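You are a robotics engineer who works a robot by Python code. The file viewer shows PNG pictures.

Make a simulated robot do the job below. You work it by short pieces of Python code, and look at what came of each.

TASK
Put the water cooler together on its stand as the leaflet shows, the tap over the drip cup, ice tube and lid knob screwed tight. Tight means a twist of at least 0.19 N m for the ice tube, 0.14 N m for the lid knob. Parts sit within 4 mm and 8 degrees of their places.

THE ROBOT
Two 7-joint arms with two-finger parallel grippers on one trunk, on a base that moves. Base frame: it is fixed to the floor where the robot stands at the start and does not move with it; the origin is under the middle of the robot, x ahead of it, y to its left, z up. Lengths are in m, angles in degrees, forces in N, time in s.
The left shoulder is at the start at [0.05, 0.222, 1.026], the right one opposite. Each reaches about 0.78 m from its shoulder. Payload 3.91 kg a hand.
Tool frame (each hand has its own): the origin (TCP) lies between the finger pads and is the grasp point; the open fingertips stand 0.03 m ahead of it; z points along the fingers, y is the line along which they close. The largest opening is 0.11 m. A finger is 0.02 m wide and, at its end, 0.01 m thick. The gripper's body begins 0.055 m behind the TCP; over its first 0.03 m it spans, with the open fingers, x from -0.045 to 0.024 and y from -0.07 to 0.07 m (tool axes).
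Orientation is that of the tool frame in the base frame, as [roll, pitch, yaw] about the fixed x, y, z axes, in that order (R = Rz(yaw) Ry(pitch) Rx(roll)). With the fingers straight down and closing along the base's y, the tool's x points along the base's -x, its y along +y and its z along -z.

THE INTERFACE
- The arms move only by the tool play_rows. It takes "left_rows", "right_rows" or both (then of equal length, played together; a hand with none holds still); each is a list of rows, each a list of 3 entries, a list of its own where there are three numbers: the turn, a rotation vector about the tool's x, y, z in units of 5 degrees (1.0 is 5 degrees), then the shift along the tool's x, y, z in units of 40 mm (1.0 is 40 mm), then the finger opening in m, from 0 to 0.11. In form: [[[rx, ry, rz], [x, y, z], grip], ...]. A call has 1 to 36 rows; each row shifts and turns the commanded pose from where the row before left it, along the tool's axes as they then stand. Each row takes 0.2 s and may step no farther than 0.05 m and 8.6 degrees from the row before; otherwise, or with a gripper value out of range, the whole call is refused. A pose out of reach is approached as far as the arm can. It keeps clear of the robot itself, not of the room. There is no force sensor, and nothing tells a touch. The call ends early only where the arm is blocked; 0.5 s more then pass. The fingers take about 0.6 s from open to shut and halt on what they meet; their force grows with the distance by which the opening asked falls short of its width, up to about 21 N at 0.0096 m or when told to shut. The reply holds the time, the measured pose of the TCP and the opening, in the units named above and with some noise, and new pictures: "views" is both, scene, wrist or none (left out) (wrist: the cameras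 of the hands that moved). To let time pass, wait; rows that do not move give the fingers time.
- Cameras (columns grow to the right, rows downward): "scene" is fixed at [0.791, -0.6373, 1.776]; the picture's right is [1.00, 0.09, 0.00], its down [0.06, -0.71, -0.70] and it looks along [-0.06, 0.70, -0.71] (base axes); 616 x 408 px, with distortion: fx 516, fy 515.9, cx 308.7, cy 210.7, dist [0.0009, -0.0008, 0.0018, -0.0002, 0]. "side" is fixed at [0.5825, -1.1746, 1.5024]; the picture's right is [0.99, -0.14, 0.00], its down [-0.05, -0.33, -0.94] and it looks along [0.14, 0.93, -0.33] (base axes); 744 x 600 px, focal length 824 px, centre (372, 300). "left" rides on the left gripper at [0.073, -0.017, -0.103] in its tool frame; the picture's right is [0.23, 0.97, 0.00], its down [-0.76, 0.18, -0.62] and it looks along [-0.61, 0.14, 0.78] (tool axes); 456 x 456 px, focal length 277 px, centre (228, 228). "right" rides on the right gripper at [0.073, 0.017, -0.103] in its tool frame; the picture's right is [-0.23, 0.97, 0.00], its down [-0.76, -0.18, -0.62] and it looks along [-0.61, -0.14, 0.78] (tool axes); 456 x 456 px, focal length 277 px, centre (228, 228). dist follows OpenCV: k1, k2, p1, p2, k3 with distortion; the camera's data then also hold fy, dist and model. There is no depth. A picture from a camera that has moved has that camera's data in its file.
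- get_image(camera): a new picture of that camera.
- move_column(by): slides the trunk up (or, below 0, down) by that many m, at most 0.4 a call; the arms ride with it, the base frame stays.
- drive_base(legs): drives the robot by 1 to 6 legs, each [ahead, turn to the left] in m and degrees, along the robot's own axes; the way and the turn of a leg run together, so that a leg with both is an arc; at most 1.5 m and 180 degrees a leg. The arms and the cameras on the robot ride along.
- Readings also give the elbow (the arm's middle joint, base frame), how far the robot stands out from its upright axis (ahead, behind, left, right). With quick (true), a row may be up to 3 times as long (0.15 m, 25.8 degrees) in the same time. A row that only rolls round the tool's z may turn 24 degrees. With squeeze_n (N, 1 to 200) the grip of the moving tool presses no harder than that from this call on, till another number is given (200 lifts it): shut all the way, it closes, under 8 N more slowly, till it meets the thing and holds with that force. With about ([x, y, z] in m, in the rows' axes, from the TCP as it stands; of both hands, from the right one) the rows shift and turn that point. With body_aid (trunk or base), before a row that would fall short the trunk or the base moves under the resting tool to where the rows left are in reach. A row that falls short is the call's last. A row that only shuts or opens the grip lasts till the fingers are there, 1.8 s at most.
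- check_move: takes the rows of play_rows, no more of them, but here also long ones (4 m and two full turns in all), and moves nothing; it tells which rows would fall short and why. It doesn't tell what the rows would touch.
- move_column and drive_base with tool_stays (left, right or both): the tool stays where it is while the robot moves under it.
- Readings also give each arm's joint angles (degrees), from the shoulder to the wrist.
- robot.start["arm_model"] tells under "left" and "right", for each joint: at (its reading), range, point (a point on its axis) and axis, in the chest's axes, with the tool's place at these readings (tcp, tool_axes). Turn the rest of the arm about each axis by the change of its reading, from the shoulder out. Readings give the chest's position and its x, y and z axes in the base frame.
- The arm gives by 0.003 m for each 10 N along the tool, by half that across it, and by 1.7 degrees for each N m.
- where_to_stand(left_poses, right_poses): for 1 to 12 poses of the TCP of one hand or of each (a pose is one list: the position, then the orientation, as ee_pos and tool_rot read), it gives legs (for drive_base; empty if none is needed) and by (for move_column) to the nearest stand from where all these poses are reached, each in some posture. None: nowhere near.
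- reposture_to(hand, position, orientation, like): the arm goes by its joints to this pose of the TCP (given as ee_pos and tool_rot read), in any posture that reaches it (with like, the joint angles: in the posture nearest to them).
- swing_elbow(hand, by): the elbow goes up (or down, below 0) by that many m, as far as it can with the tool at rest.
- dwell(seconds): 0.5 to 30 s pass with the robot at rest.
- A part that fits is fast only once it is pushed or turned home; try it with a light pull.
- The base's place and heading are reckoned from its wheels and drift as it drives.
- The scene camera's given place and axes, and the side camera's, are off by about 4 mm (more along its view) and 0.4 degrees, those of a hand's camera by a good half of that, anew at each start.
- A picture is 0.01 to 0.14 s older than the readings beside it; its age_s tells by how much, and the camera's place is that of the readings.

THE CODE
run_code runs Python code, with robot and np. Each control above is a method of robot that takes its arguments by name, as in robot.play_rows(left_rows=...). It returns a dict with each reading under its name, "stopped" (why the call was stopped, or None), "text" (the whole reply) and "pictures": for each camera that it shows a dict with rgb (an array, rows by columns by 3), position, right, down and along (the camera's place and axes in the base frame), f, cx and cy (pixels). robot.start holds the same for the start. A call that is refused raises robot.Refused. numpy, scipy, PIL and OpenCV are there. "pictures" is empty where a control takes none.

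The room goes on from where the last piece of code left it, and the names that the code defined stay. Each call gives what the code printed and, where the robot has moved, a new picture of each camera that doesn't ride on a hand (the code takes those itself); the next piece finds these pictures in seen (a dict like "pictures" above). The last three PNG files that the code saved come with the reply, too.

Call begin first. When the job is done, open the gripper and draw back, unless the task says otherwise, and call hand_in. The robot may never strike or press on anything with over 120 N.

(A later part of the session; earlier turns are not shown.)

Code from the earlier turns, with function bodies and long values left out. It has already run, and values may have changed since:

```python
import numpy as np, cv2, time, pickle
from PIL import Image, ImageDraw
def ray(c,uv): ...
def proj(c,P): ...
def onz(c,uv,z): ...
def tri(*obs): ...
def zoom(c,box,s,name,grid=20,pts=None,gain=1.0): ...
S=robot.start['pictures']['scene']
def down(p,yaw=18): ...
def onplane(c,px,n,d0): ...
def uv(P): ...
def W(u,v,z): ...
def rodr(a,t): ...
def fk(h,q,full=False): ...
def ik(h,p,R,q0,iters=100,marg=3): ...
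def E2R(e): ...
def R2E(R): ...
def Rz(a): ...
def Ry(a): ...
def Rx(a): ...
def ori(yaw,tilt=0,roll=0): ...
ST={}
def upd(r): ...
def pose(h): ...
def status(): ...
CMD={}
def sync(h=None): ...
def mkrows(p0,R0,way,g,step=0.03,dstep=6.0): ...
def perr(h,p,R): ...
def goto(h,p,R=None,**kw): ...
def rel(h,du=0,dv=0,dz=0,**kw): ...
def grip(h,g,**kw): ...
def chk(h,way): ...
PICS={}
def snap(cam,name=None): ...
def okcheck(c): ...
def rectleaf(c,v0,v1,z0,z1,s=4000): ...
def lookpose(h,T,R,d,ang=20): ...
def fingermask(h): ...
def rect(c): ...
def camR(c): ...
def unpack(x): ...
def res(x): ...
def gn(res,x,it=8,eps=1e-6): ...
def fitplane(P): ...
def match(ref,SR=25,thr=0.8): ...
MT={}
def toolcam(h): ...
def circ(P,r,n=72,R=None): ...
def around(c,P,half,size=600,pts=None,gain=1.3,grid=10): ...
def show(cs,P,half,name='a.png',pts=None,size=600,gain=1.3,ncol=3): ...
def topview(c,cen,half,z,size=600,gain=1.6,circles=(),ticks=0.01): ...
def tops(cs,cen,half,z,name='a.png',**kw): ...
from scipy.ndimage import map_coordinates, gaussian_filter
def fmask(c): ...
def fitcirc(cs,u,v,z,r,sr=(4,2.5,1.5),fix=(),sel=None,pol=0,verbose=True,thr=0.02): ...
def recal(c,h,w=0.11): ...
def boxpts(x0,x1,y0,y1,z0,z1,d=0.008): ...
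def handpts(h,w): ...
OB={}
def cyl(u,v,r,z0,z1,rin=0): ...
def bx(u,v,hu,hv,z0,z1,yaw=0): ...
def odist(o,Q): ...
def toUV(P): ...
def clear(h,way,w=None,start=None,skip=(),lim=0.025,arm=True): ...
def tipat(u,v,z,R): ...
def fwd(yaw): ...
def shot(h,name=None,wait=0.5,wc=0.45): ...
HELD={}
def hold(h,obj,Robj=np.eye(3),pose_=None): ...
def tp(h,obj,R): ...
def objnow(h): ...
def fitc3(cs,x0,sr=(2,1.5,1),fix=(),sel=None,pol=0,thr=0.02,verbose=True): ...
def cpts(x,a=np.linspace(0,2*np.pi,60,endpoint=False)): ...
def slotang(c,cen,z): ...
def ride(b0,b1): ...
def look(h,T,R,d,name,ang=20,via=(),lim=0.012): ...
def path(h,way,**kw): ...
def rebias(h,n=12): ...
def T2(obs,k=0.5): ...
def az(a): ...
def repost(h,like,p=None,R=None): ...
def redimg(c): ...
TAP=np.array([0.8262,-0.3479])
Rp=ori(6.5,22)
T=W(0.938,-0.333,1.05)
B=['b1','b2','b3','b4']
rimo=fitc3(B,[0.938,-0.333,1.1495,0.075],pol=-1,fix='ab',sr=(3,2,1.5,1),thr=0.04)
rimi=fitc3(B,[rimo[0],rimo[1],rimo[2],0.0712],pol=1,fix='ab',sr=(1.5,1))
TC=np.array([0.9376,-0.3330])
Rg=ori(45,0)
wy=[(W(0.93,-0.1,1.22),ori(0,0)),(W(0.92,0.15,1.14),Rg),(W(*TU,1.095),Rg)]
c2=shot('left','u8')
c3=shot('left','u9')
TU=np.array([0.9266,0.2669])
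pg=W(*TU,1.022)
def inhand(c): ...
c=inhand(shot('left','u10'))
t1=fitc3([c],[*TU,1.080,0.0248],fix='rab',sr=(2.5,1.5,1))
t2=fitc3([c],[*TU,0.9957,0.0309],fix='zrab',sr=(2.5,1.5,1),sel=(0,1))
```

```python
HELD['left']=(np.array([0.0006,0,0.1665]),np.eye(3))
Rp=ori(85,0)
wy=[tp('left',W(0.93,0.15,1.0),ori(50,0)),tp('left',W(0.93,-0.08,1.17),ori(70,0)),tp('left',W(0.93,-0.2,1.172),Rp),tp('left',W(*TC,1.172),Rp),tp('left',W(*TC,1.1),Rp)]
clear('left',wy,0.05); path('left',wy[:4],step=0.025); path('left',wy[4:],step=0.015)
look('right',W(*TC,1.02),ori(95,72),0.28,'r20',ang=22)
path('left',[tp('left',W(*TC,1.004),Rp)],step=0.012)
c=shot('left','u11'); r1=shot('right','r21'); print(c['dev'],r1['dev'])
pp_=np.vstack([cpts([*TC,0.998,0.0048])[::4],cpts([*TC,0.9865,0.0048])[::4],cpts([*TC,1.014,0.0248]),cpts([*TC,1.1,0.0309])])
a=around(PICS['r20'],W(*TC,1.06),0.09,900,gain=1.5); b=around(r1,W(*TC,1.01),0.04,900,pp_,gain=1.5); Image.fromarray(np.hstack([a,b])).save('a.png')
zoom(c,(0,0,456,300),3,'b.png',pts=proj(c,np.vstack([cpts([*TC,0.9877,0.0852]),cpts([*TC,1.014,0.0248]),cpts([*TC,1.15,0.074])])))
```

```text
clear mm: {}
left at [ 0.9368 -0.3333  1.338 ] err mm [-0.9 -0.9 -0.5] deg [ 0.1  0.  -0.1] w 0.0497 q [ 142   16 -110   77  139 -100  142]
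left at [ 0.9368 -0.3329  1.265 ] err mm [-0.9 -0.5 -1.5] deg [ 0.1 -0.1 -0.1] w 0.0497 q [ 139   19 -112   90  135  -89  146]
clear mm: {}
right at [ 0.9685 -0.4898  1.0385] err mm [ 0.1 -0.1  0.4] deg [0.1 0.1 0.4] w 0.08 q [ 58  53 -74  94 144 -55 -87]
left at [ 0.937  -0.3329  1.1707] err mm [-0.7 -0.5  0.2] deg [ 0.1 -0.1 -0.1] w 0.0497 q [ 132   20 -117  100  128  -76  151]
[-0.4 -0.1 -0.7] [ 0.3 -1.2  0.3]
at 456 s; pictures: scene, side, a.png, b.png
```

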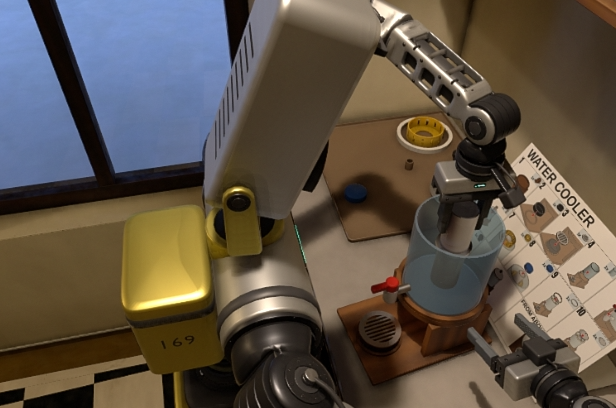

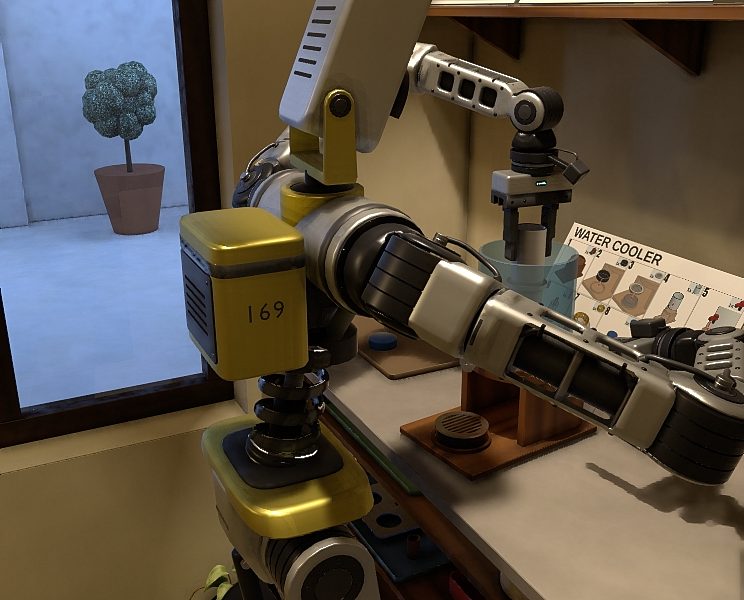

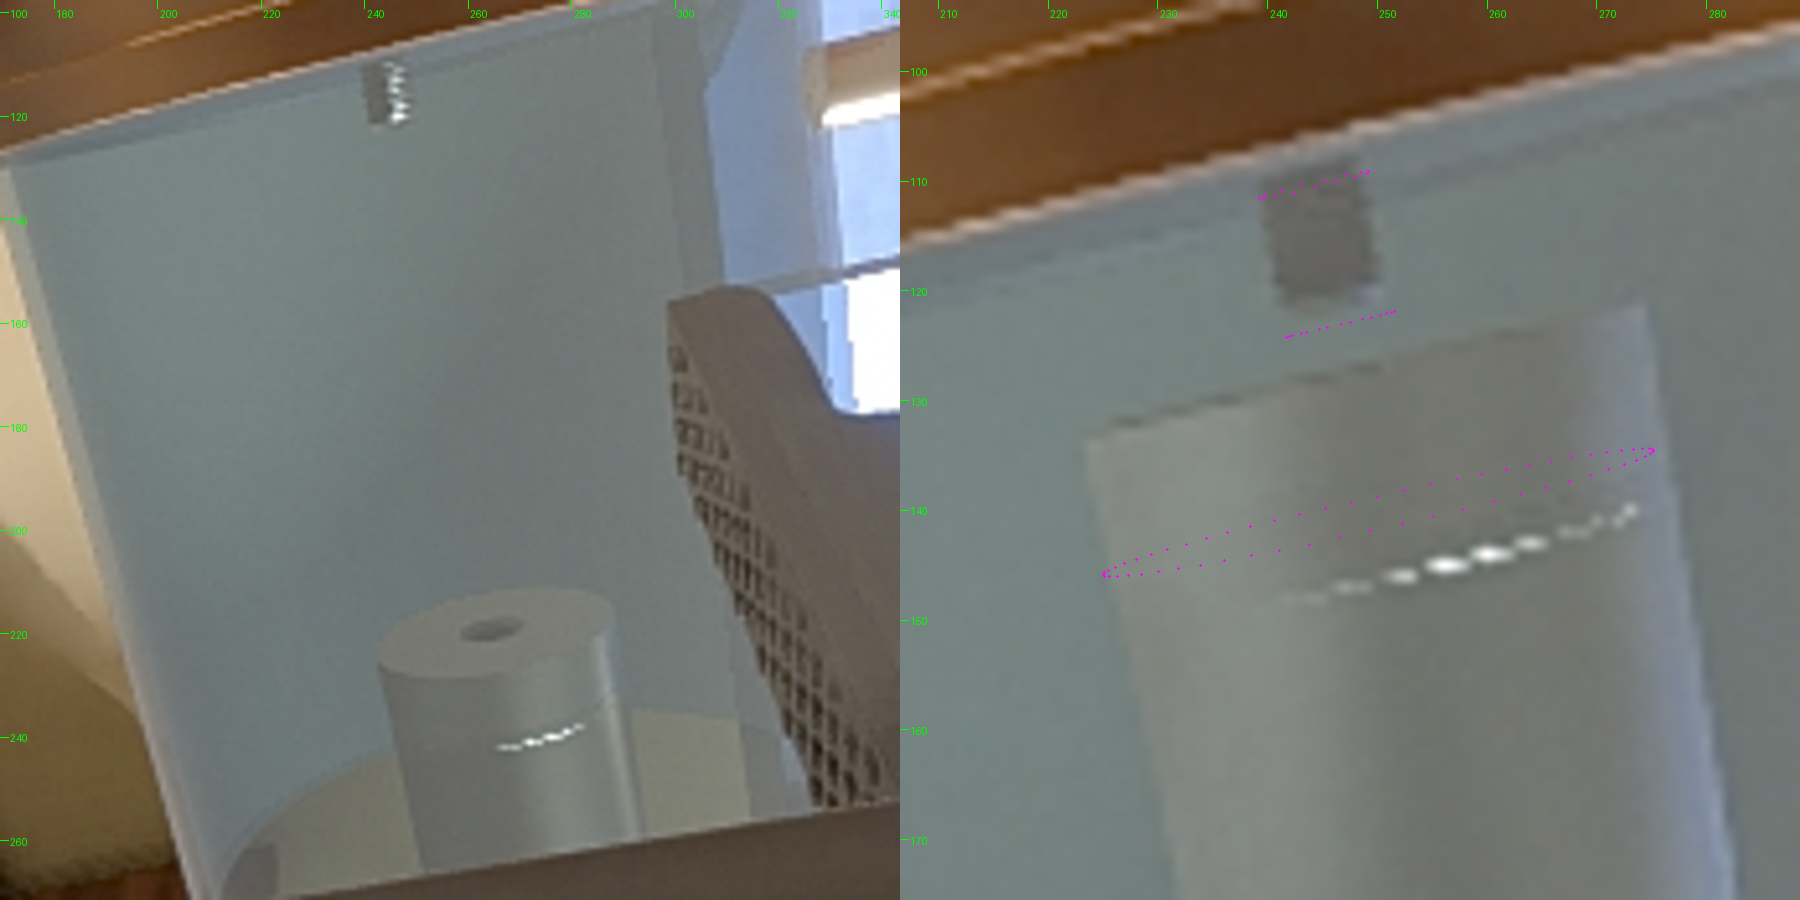

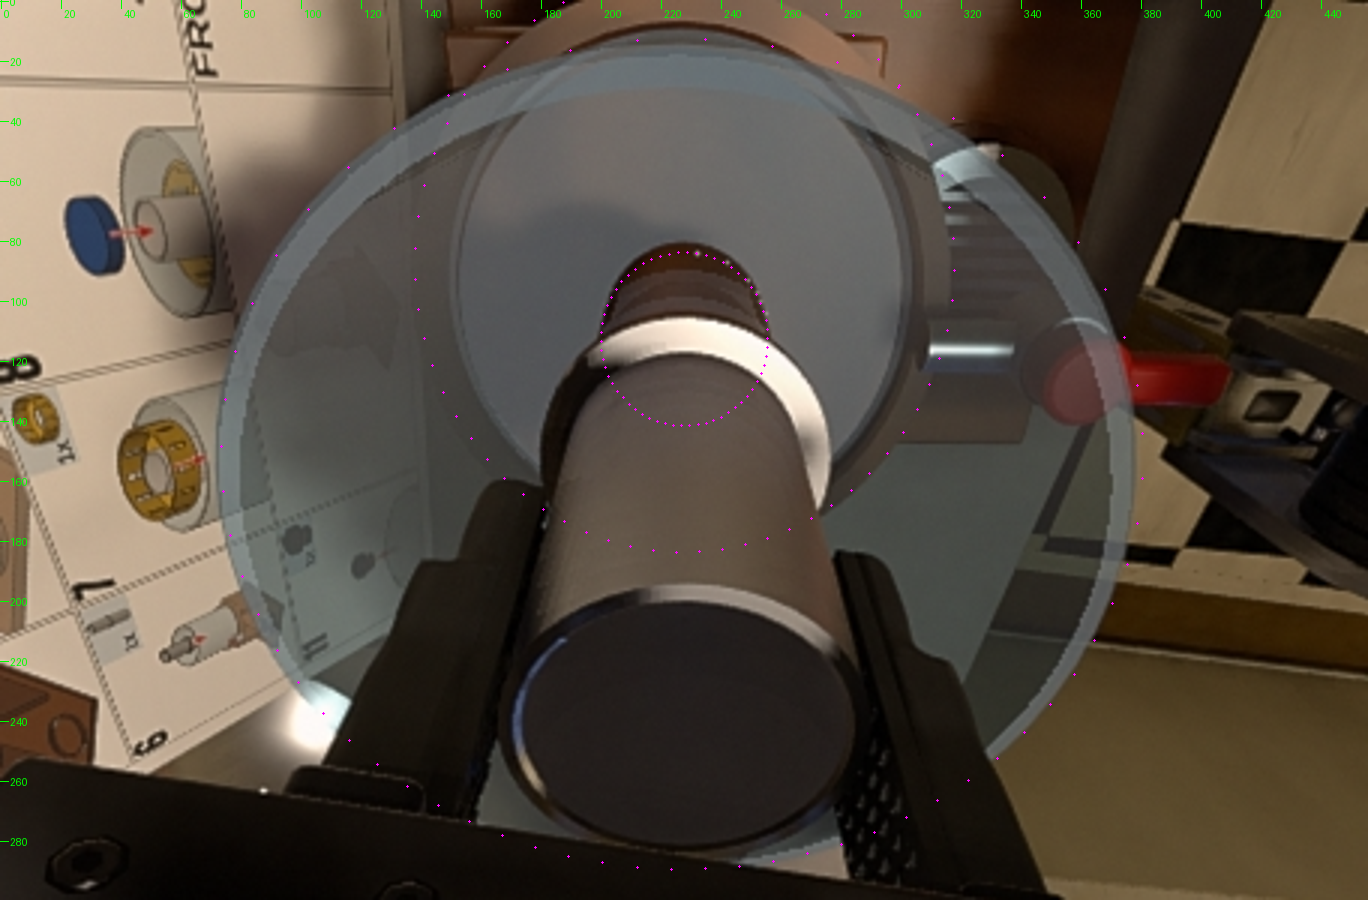

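```python
C_=TC+[0.0014,0.0]; ims=[]
for z_ in (1.000,0.996,0.993):
    path('left',[tp('left',W(*C_,z_),Rp)],step=0.0015)
    ims.append(shot('right')); c=shot('left'); print(c['dev'],c['rdev'])
show(ims,W(*TC,1.0),0.035,gain=1.5)
```

```text
left at [ 0.9387 -0.3338  1.1649] err mm [-0.3 -1.4 -1.6] deg [ 0.1 -0.1 -0.1] w 0.0497 q [ 132   20 -117  100  128  -76  151]
[-0.2 -0.7 -1.1] [ 0.0737 -0.0437 -0.0807]
left at [ 0.937  -0.3331  1.1634] err mm [-2.  -0.7  0.9] deg [ 0.1  0.1 -0.1] w 0.0497 q [ 132   20 -117  100  128  -76  151]
[-1.5 -0.  -0. ] [ 0.0427 -0.0331 -0.1194]
left at [ 0.9374 -0.3336  1.1611] err mm [-1.6 -1.2  1.6] deg [-0.1 -0.1 -0.1] w 0.0497 q [ 131   20 -117  101  127  -75  152]
[-1.5 -0.5  0.9] [-0.0612 -0.2162 -0.0976]
at 461 s; pictures: scene, side, a.png
```

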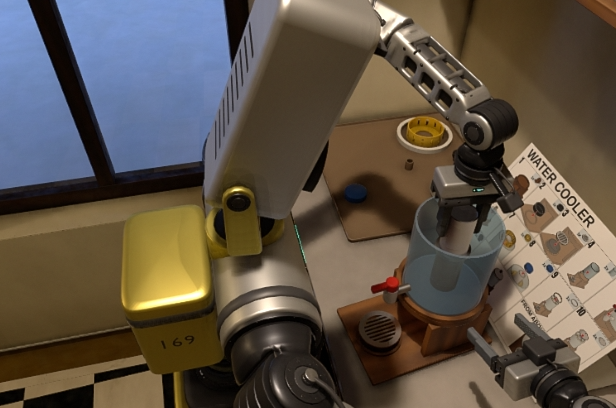

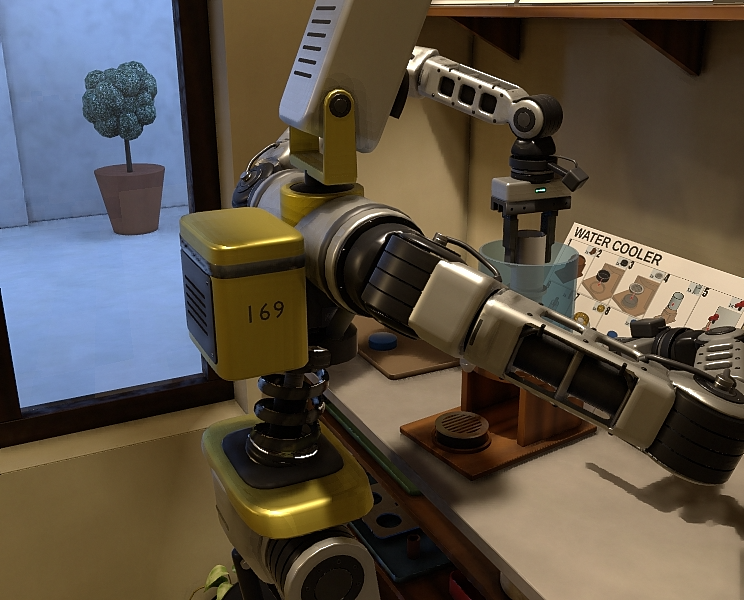

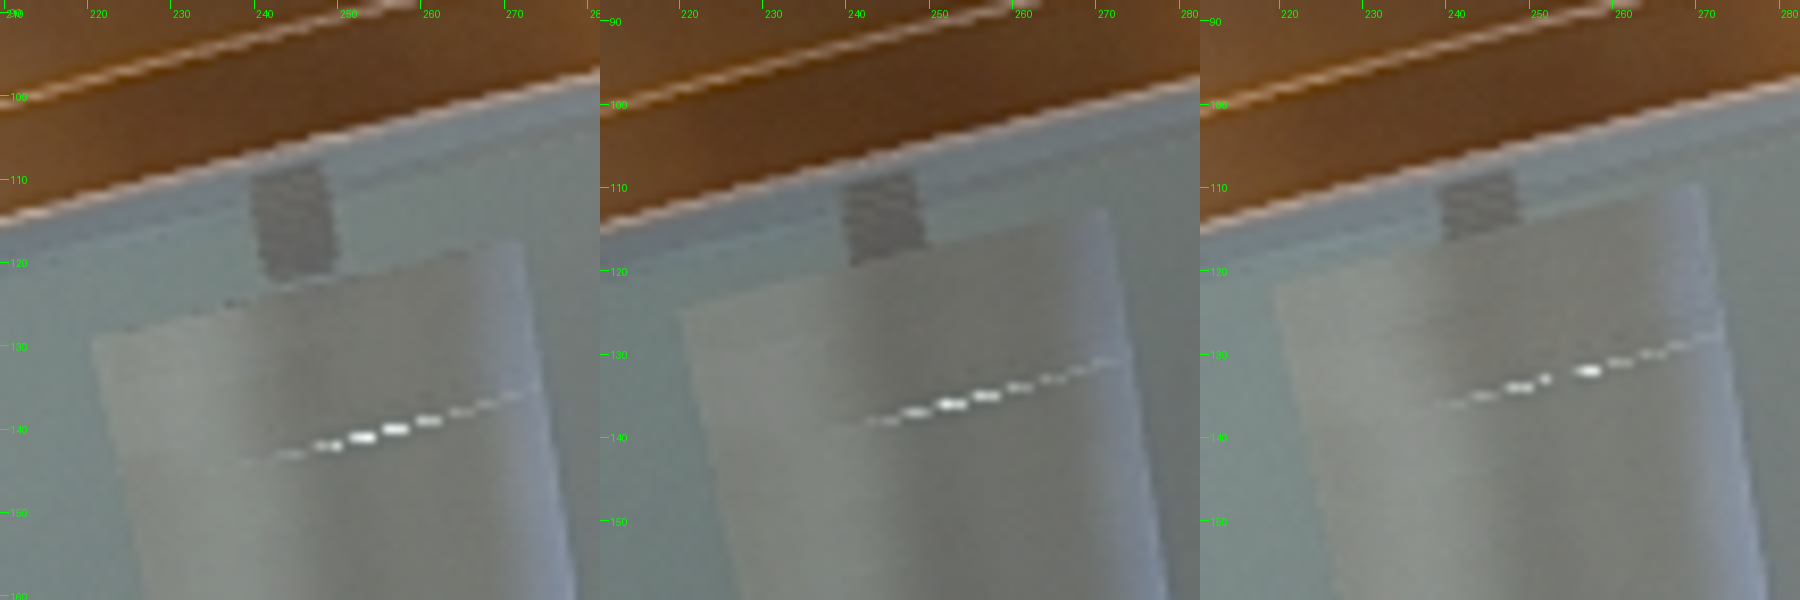

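```python
def tubez(c):
    """height of the tube's lower edge, from the right camera: edge along vertical lines"""
    g=gaussian_filter(c['rgb'].astype(float),(0.6,0.6,0)); out=[]
    cu=uv(RREF['position']); d=np.array([TC[0]-cu[0],TC[1]-cu[1]]); d/=np.linalg.norm(d); n=np.array([-d[1],d[0]])
    zs=np.arange(0.9835,1.003,0.0001); pr=0
    for t in (0.010,0.012,0.014,0.016,0.018,0.02,-0.010,-0.012,-0.014,-0.016,-0.018,-0.02):
        q=TC+t*n-d*np.sqrt(0.0248**2-t*t); px=proj(RREF,np.array([W(*q,z_) for z_ in zs]))
        pr=pr+np.array([map_coordinates(g[...,k],[px[:,1],px[:,0]],order=3) for k in range(3)])/12
    s=pr[0]-pr[1]; gs=np.gradient(gaussian_filter(s,4)); gs[zs<0.9853]=0
    return round(zs[gs.argmax()],4)
RREF=ims[-1]; print([tubez(i) for i in ims]); ims=[]
for z_ in (0.9915,0.990,0.9885):
    path('left',[tp('left',W(*C_,z_),Rp)],step=0.0015)
    ims.append(shot('right')); c=shot('left'); print(z_,tubez(ims[-1]),c['dev'],c['rdev'])
show(ims,W(*TC,1.0),0.035,gain=1.5)
```

```text
[np.float64(0.9981), np.float64(0.9941), np.float64(0.9918)]
left at [ 0.9373 -0.3327  1.1571] err mm [-1.8 -0.3 -0.9] deg [-0.1 -0.2 -0.1] w 0.0497 q [ 131   20 -118  101  127  -74  152]
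0.9915 0.9887 [-1.5  0.  -1.4] [-0.1171 -0.1354 -0.1723]
left at [ 0.9373 -0.3322  1.1568] err mm [-1.7  0.2  0.3] deg [-0.1 -0.  -0.2] w 0.0497 q [ 131   20 -118  101  127  -75  152]
0.99 0.9883 [-1.1  0.1  0. ] [-0.1484 -0.0511 -0.1779]
left at [ 0.9373 -0.3322  1.1568] err mm [-1.7  0.2  1.8] deg [-0.1 -0.  -0.1] w 0.0497 q [ 131   20 -118  101  127  -75  152]
0.9885 0.9885 [-1.1  0.   1.5] [-0.1341 -0.0585 -0.0934]
at 466 s; pictures: scene, side, a.png
```

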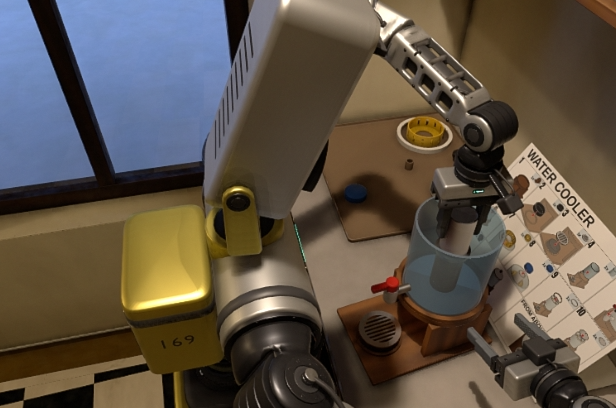

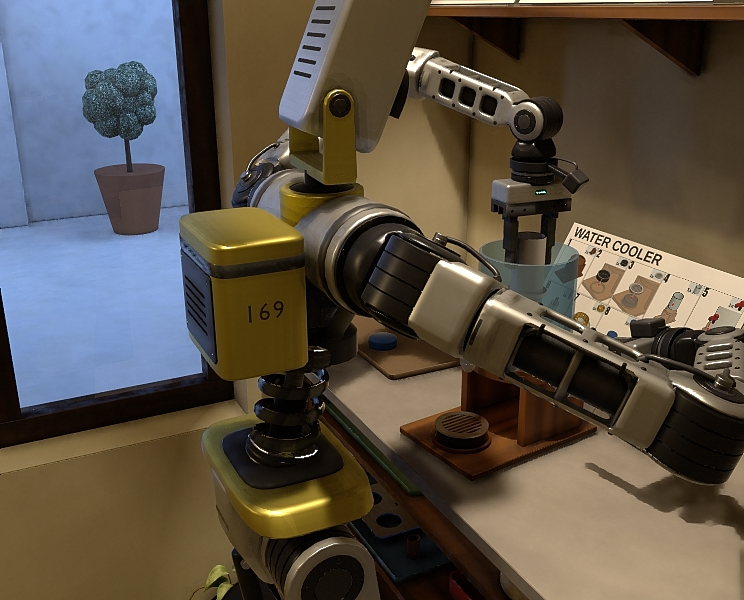

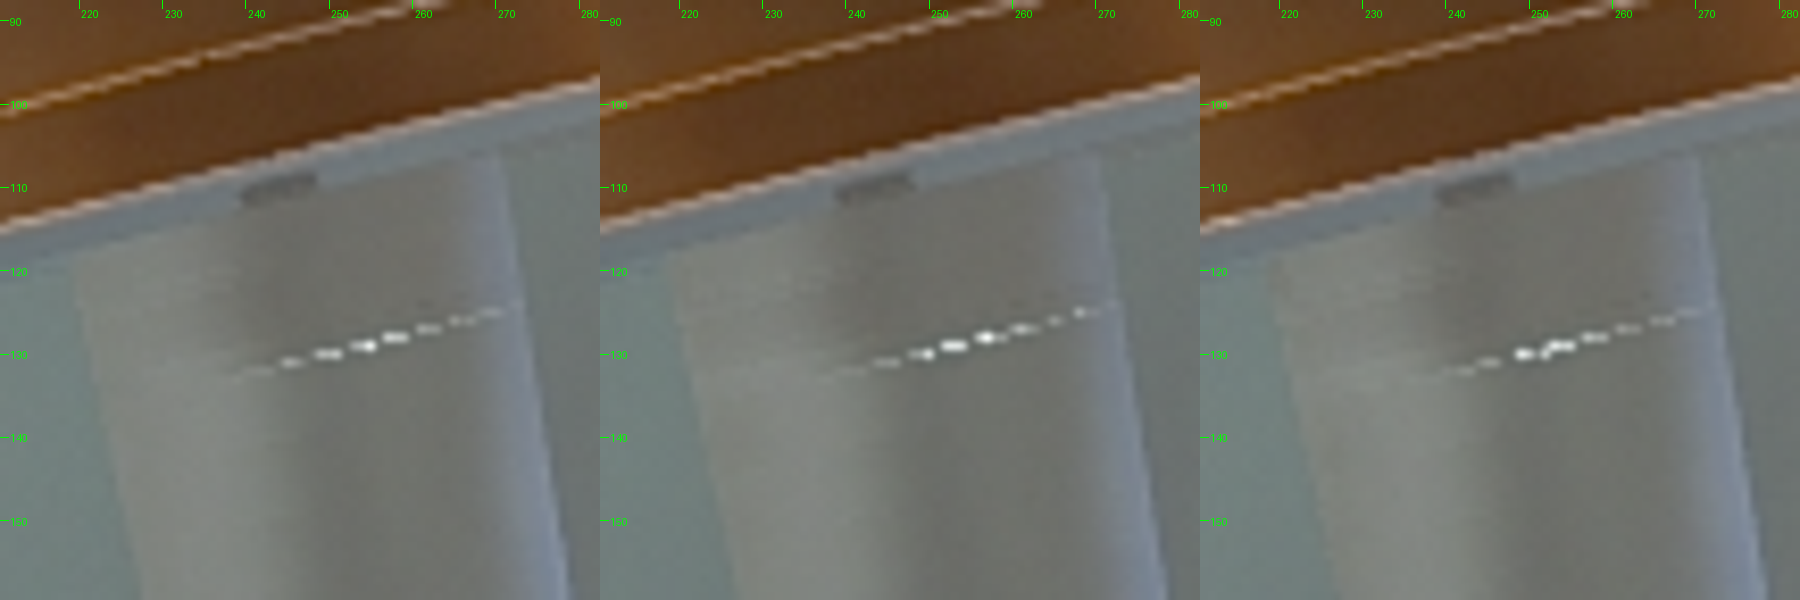

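```python
def redpos(c,P,half=25):
    px=proj(c,P).astype(int); a=c['rgb'][max(0,px[1]-half):px[1]+half,px[0]-half:px[0]+half].astype(float)
    w=np.clip((a[...,0]-a[...,1])/(a[...,0]+a[...,1]+10)-0.42,0,None); ys,xs=np.indices(w.shape)
    return np.array([(w*xs).sum()/w.sum()+px[0]-half,(w*ys).sum()/w.sum()+max(0,px[1]-half)]).round(2)
LEVP=onz(S,(384,286),1.05)
def levscene(): return redpos(snap('scene'),LEVP)
print('scene lever',levscene(),levscene())
YAW=85; ZC=0.9885; C_=TC+[0.0008,0.0]
def turn(dy,dz=0.0,dstep=4):
    global YAW,ZC
    n=int(np.ceil(abs(dy)/10)); wy=[tp('left',W(*C_,ZC+dz*(i+1)/n),ori(YAW+dy*(i+1)/n,0)) for i in range(n)]
    YAW+=dy; ZC+=dz; path('left',wy,dstep=dstep,verbose=False)
ims=[]
for k in range(3):
    turn(-30,-0.0002)
    ims.append(shot('right')); c=shot('left'); print(YAW,round(ZC,4),'tube z',tubez(ims[-1]),c['dev'],c['rdev'].round(2),levscene(),ST['left_joint angles'][6])
show(ims,W(*TC,1.0),0.035,gain=1.5)
```

```text
scene lever [386.58 285.95] [386.58 286.09]
55 0.9883 tube z 0.9886 [-0.6 -0.1  1.4] [-0.06 -0.09  0.41] [386.6  286.07] 124.6
25 0.9881 tube z 0.9886 [-1.4  0.6  2.2] [-0.01 -0.08  0.36] [386.2  285.96] 96.2
-5 0.9879 tube z 0.9882 [-1.1  0.1  2.1] [-0.04  0.08  0.2 ] [386.23 285.93] 67.7
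at 475 s; pictures: scene, side, a.png
```

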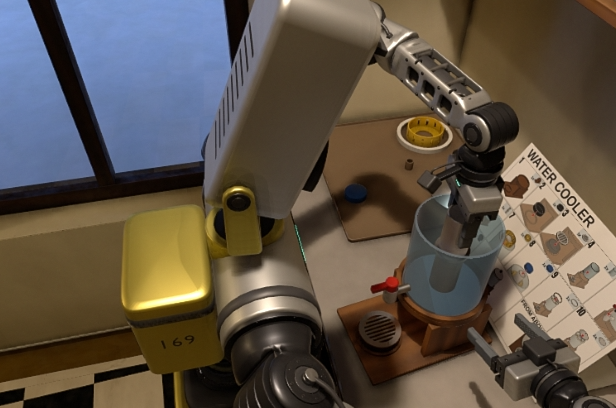

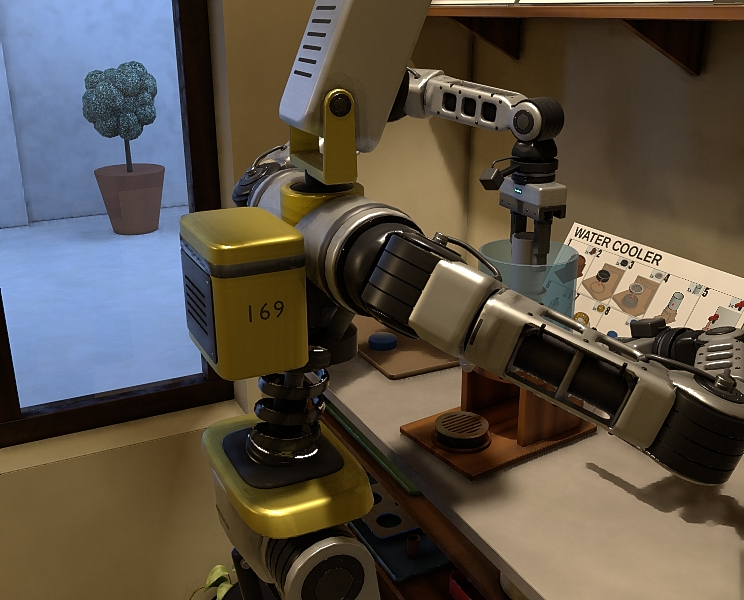

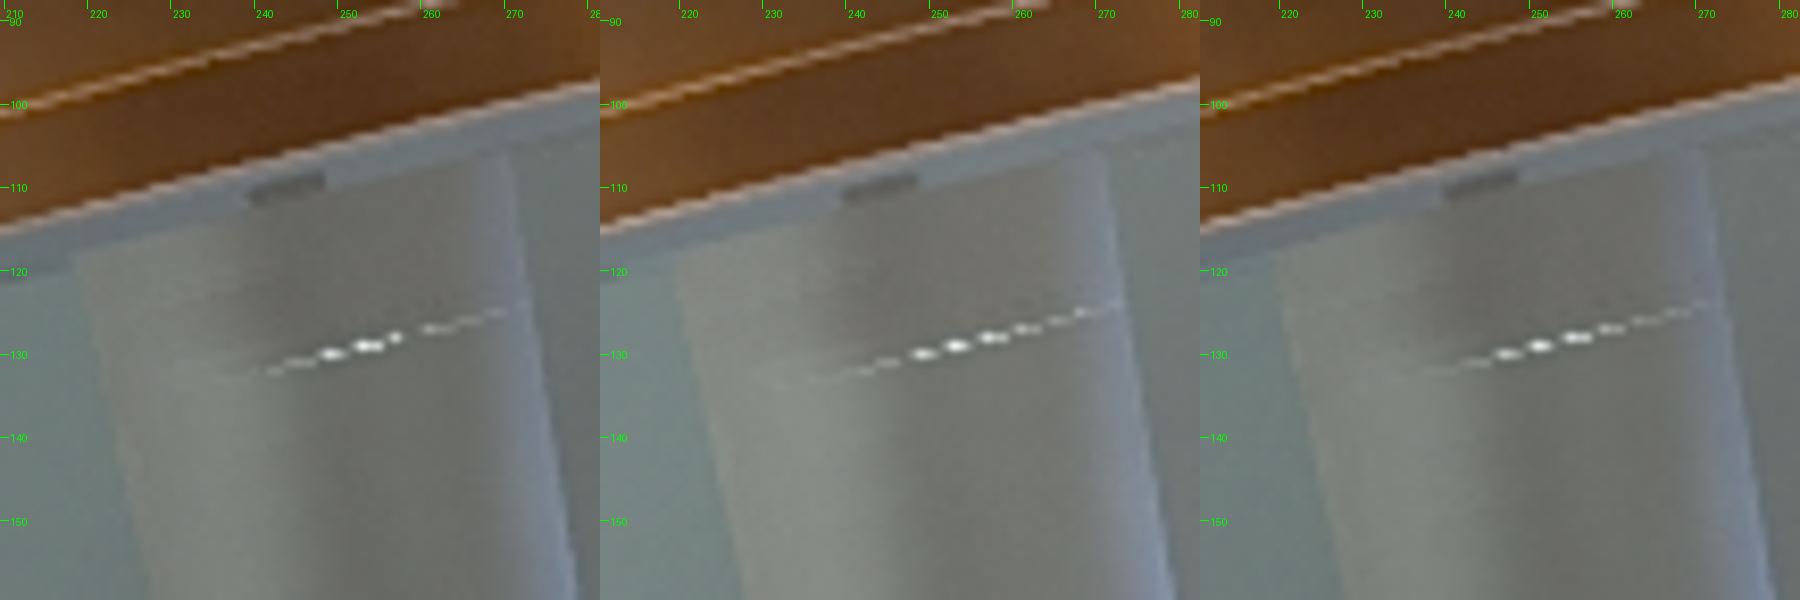

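```python
L0=levscene(); ims=[]
for k in range(7):
    turn(-30,-0.0002)
    ims.append(shot('right')); c=shot('left'); l=levscene(); print(YAW,round(ZC,4),'tube z',tubez(ims[-1]),c['dev'],c['rdev'].round(2),l,ST['left_joint angles'][6])
    if np.linalg.norm(l-L0)>1.2: print('tank moved'); break
show(ims[-6:],W(*TC,1.0),0.035,gain=1.5)
```

```text
-35 0.9877 tube z 0.9881 [-0.8 -0.1  2.3] [-0.07 -0.09  0.23] [385.87 285.77] 39.2
-65 0.9875 tube z 0.988 [-0.6  1.   2.2] [0.02 0.03 0.31] [385.56 284.67] 10.4
tank moved
at 481 s; pictures: scene, side, a.png
```

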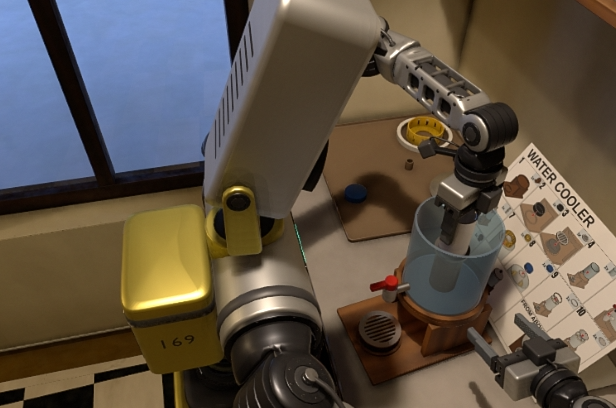

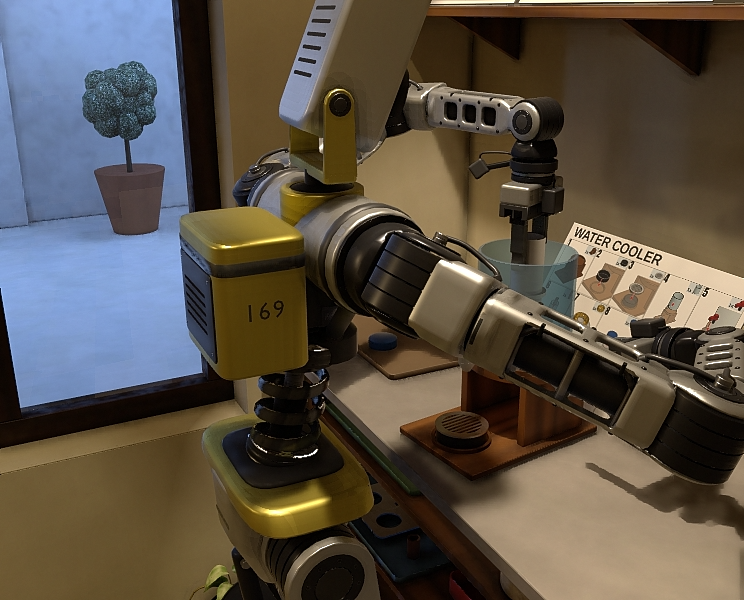

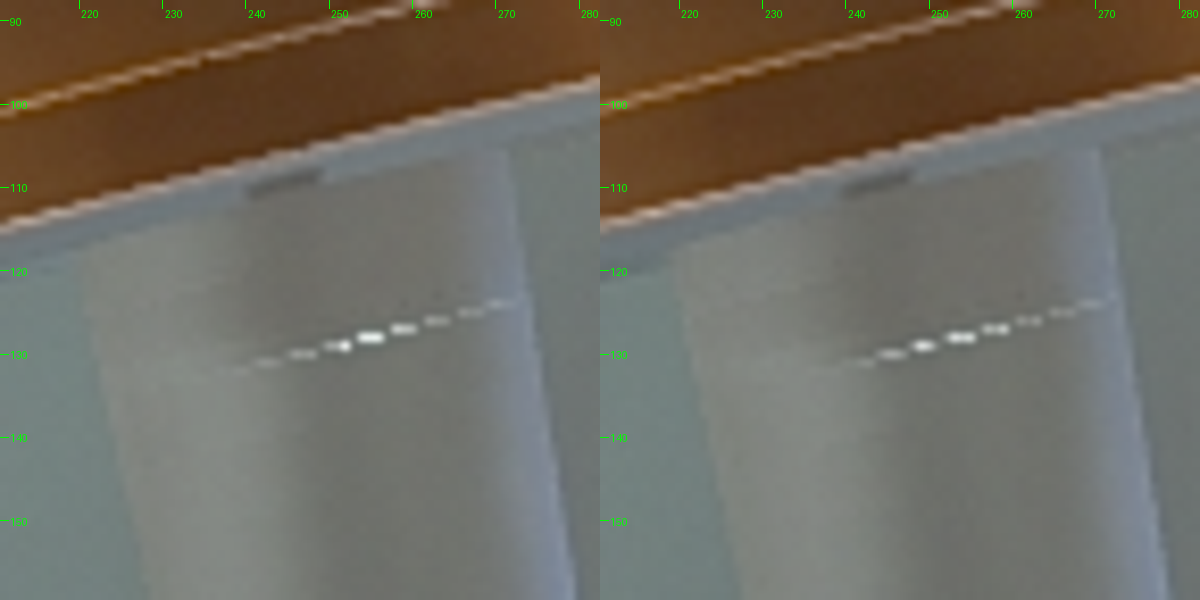

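```python
Rh=ori(90,90,90); print(uv(Rh[:,0]),uv(Rh[:,1]),uv(Rh[:,2]))
ph=W(TAP[0],TAP[1]+0.002-0.022,1.0105)
wy=[(W(0.90,-0.52,1.03),ori(92,80,20)),(ph+W(0,-0.09,0.005),Rh),(ph+W(0,-0.045,0),Rh)]
clear('right',wy+[(ph,Rh)],0.09); chk('right',wy+[(ph,Rh)])
path('right',wy,g=0.09)
r1=shot('right','h1'); print(r1['dev'])
pp_=np.vstack([cpts([*TAP,1.024,0.013])[::2],cpts([*TAP,1.0418,0.0103])[::2],cpts([*TAP,0.980,0.006])[::3]])
zoom(r1,(0,0,456,300),3,'a.png',pts=proj(r1,pp_),gain=1.4)
show([r1,'p13'],W(*TAP,1.01),0.045,'b.png',pts=pp_,size=800)
```

```text
[-1.  0. -0.] [-0.  0.  1.] [ 0.  1. -0.]
clear mm: {'lever-fing': 13, 'tap-fing': 14, 'standtop-fing': 15, 'legs-body': 15}
15 every row is in reach
right at [ 0.8256 -0.4121  1.0101] err mm [-0.6  0.8 -0.4] deg [ 0.2 -0.2  0.1] w 0.09 q [ 17  52 -54 120 140 -34  -8]
[-0.3  0.1 -0.1]
at 486 s; pictures: scene, side, a.png, b.png
```

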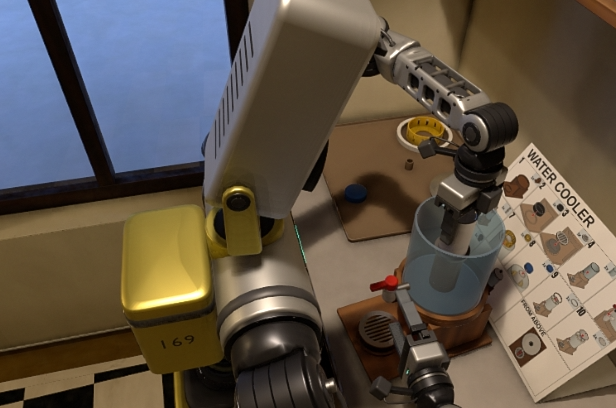

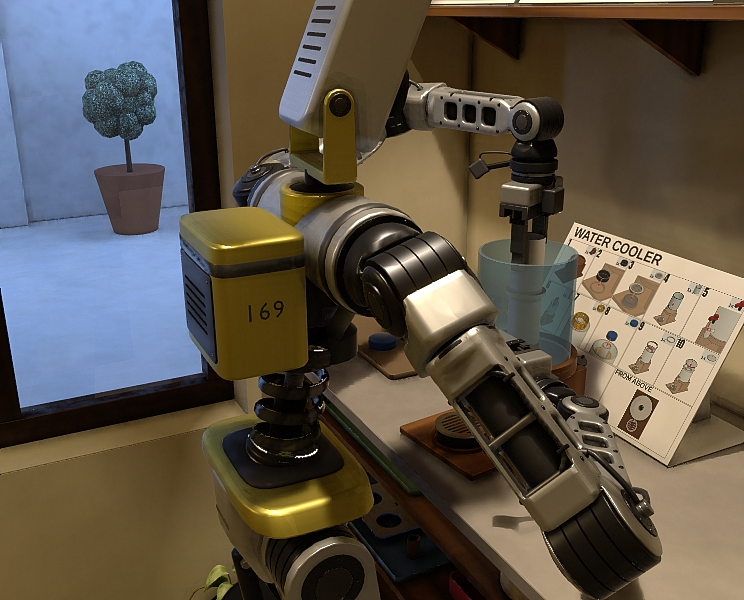

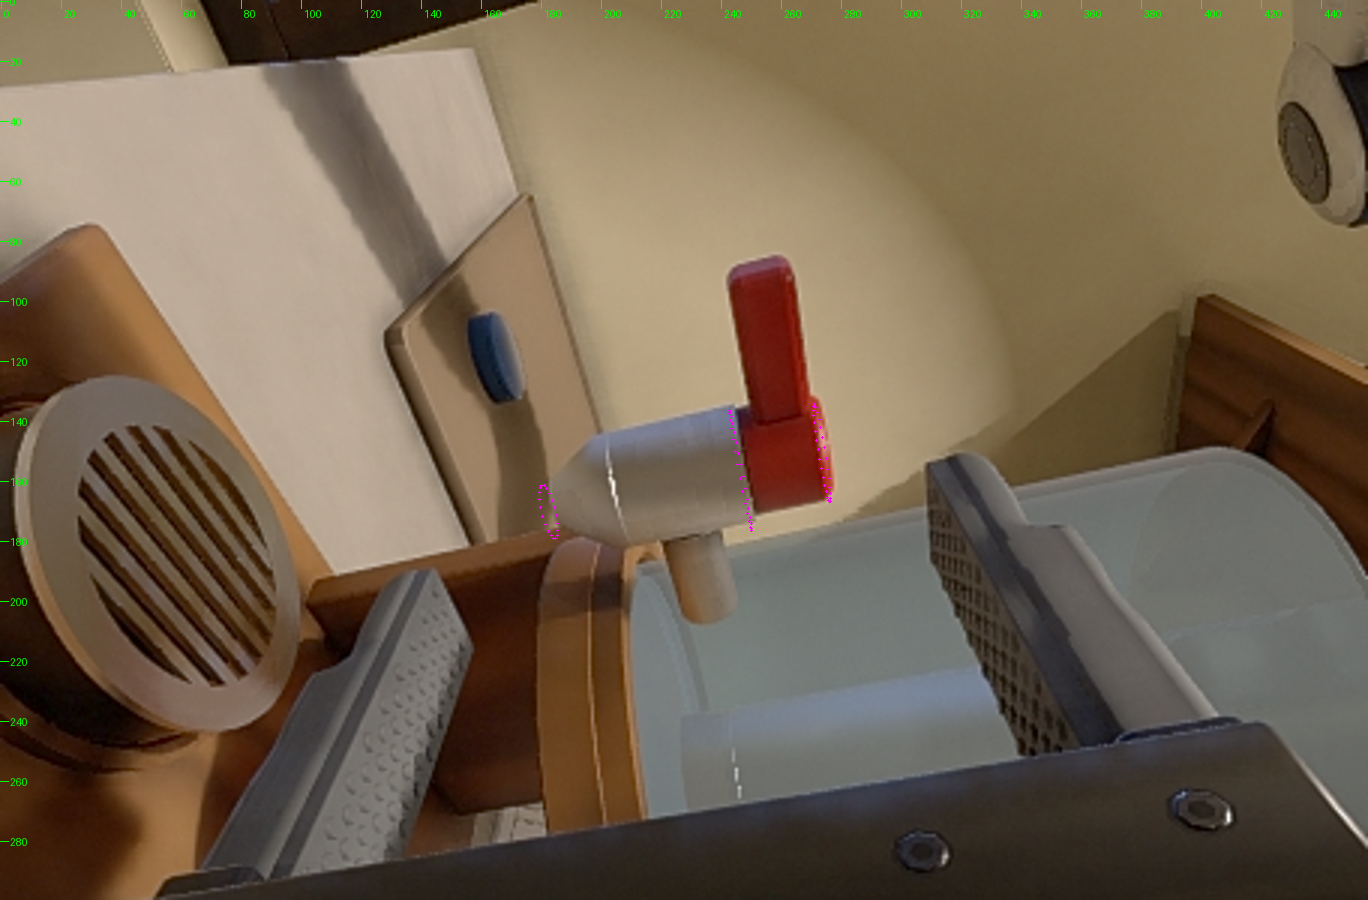

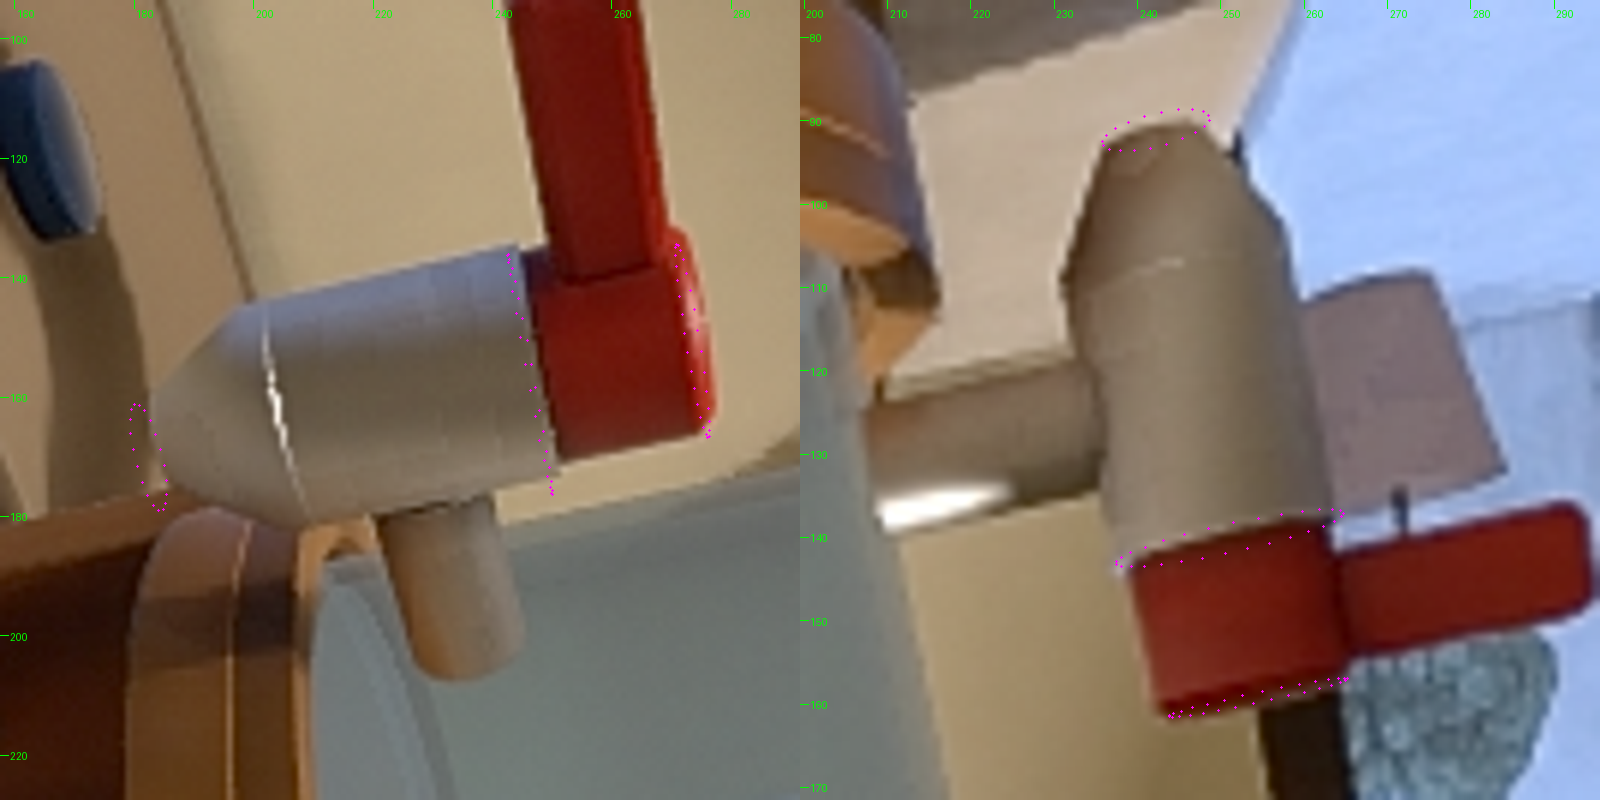

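```python
ph=W(0.826,-0.3655,1.0115)
goto('right',ph+W(0,-0.03,0),Rh,step=0.01); goto('right',ph,Rh,step=0.008)
grip('right',0.07); r0=shot('right','h2')
grip('right',0.0,squeeze_n=15)
r1=shot('right','h3'); print(r1['dev'],r1['rdev'],levscene())
show([r0,r1],W(*TAP,1.01),0.06,'b.png',size=900)
```

```text
right at [ 0.8245 -0.3951  1.0096] err mm [-1.5  0.4 -1.9] deg [ 0.2 -0.3  0.1] w 0.09 q [ 19  49 -57 120 136 -32  -6]
right at [ 0.8247 -0.3652  1.0106] err mm [-1.3  0.3 -0.9] deg [ 0.2 -0.3  0.1] w 0.09 q [ 23  44 -62 120 132 -27  -2]
right width 0.07
right width 0.0616
[-0.7  1.  -1.1] [ 0.156  -0.1089  0.3614] [379.03 285.9 ]
at 496 s; pictures: scene, side, b.png
```

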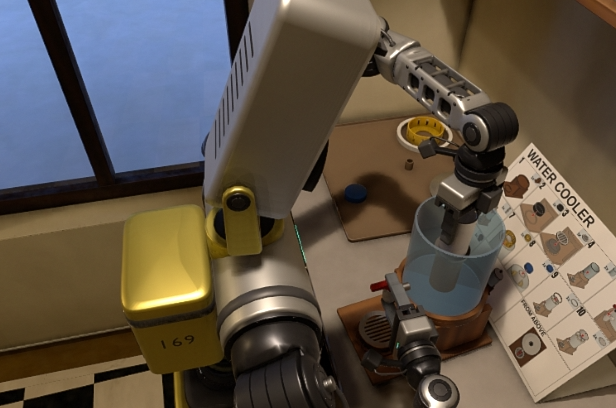

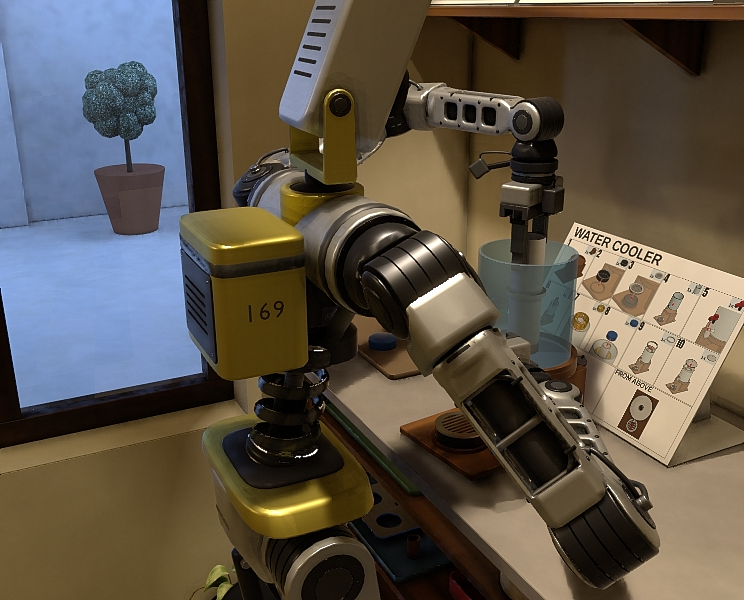

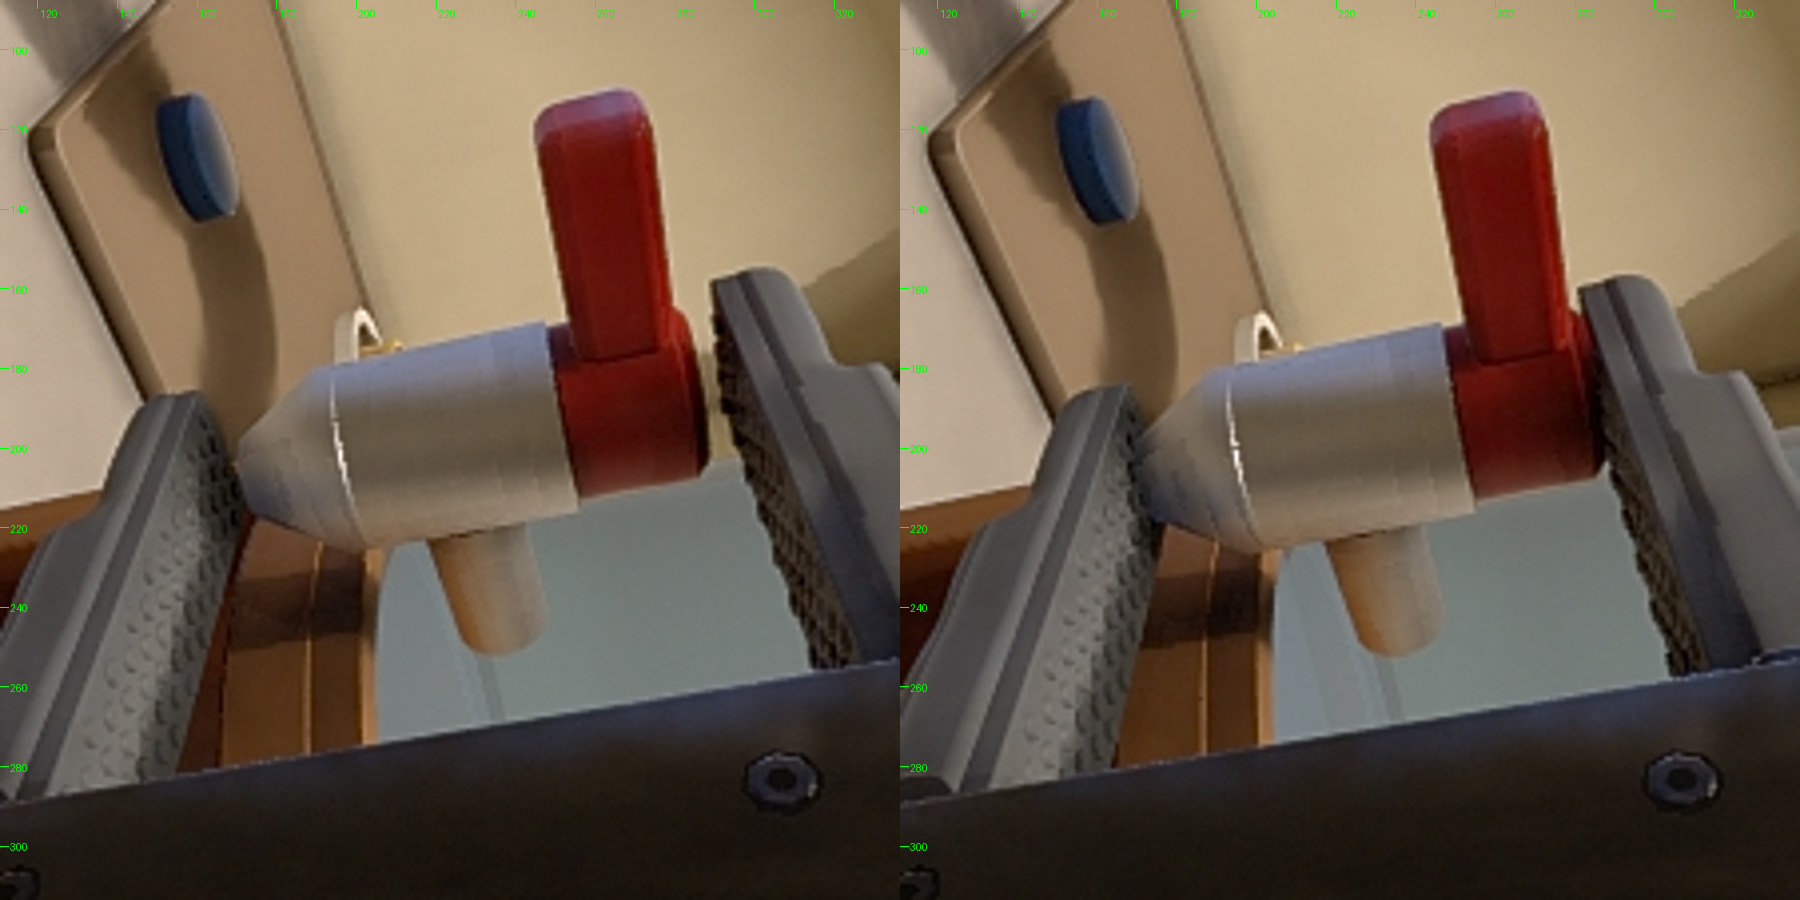

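```python
grip('left',0.0,squeeze_n=16)
IM=[]
for k in range(8):
    turn(-20,-0.00008)
    c=shot('left'); r1=shot('right'); IM.append((c,r1)); print(YAW,round(ZC,4),c['dev'],c['rdev'].round(2),'q7',ST['left_joint angles'][6],'w',ST['left_gripper_width'],'R',r1['dev'],levscene())
    if c['rdev'][2]>1.0: break
Image.fromarray(np.hstack([IM[0][0]['rgb'][:300],IM[-1][0]['rgb'][:300],IM[-1][1]['rgb'][:300]])).resize((1824,400),Image.BICUBIC).save('a.png')
```

```text
left width 0.0497
-85 0.9874 [-0.6  0.5  2. ] [-0.    0.02  0.14] q7 -9.2 w 0.0497 R [-0.5  0.7 -0.8] [378.99 285.8 ]
-105 0.9873 [-0.5  0.6  2.2] [-0.01 -0.11  0.43] q7 -28.1 w 0.0497 R [-0.4  0.6 -0.9] [378.78 285.91]
-125 0.9873 [-1.   0.4  1.8] [-0.02 -0.1   0.4 ] q7 -47.7 w 0.0497 R [-0.5  0.6 -0.9] [378.81 285.85]
-145 0.9872 [-0.6  0.3  2. ] [-0.02 -0.01  0.37] q7 -67.3 w 0.0497 R [-0.8  0.8 -0.7] [378.91 285.72]
-165 0.9871 [-0.4  0.5  1.6] [-0.01 -0.    0.5 ] q7 -86.8 w 0.0497 R [-0.8  0.8 -0.7] [379.01 285.74]
-185 0.987 [-0.5  0.2  2. ] [ 0.05 -0.05  0.14] q7 -106.7 w 0.0497 R [-0.6  0.8 -0.7] [378.99 285.72]
-205 0.9869 [0.3 0.6 1.5] [ 0.01 -0.08  0.43] q7 -126.5 w 0.0497 R [-0.6  0.8 -0.7] [379.07 285.75]
-225 0.9869 [0.  0.4 1.7] [-0.05 -0.08  0.14] q7 -146.3 w 0.0497 R [-0.6  0.8 -0.7] [378.96 285.75]
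at 525 s; pictures: scene, side, a.png
```

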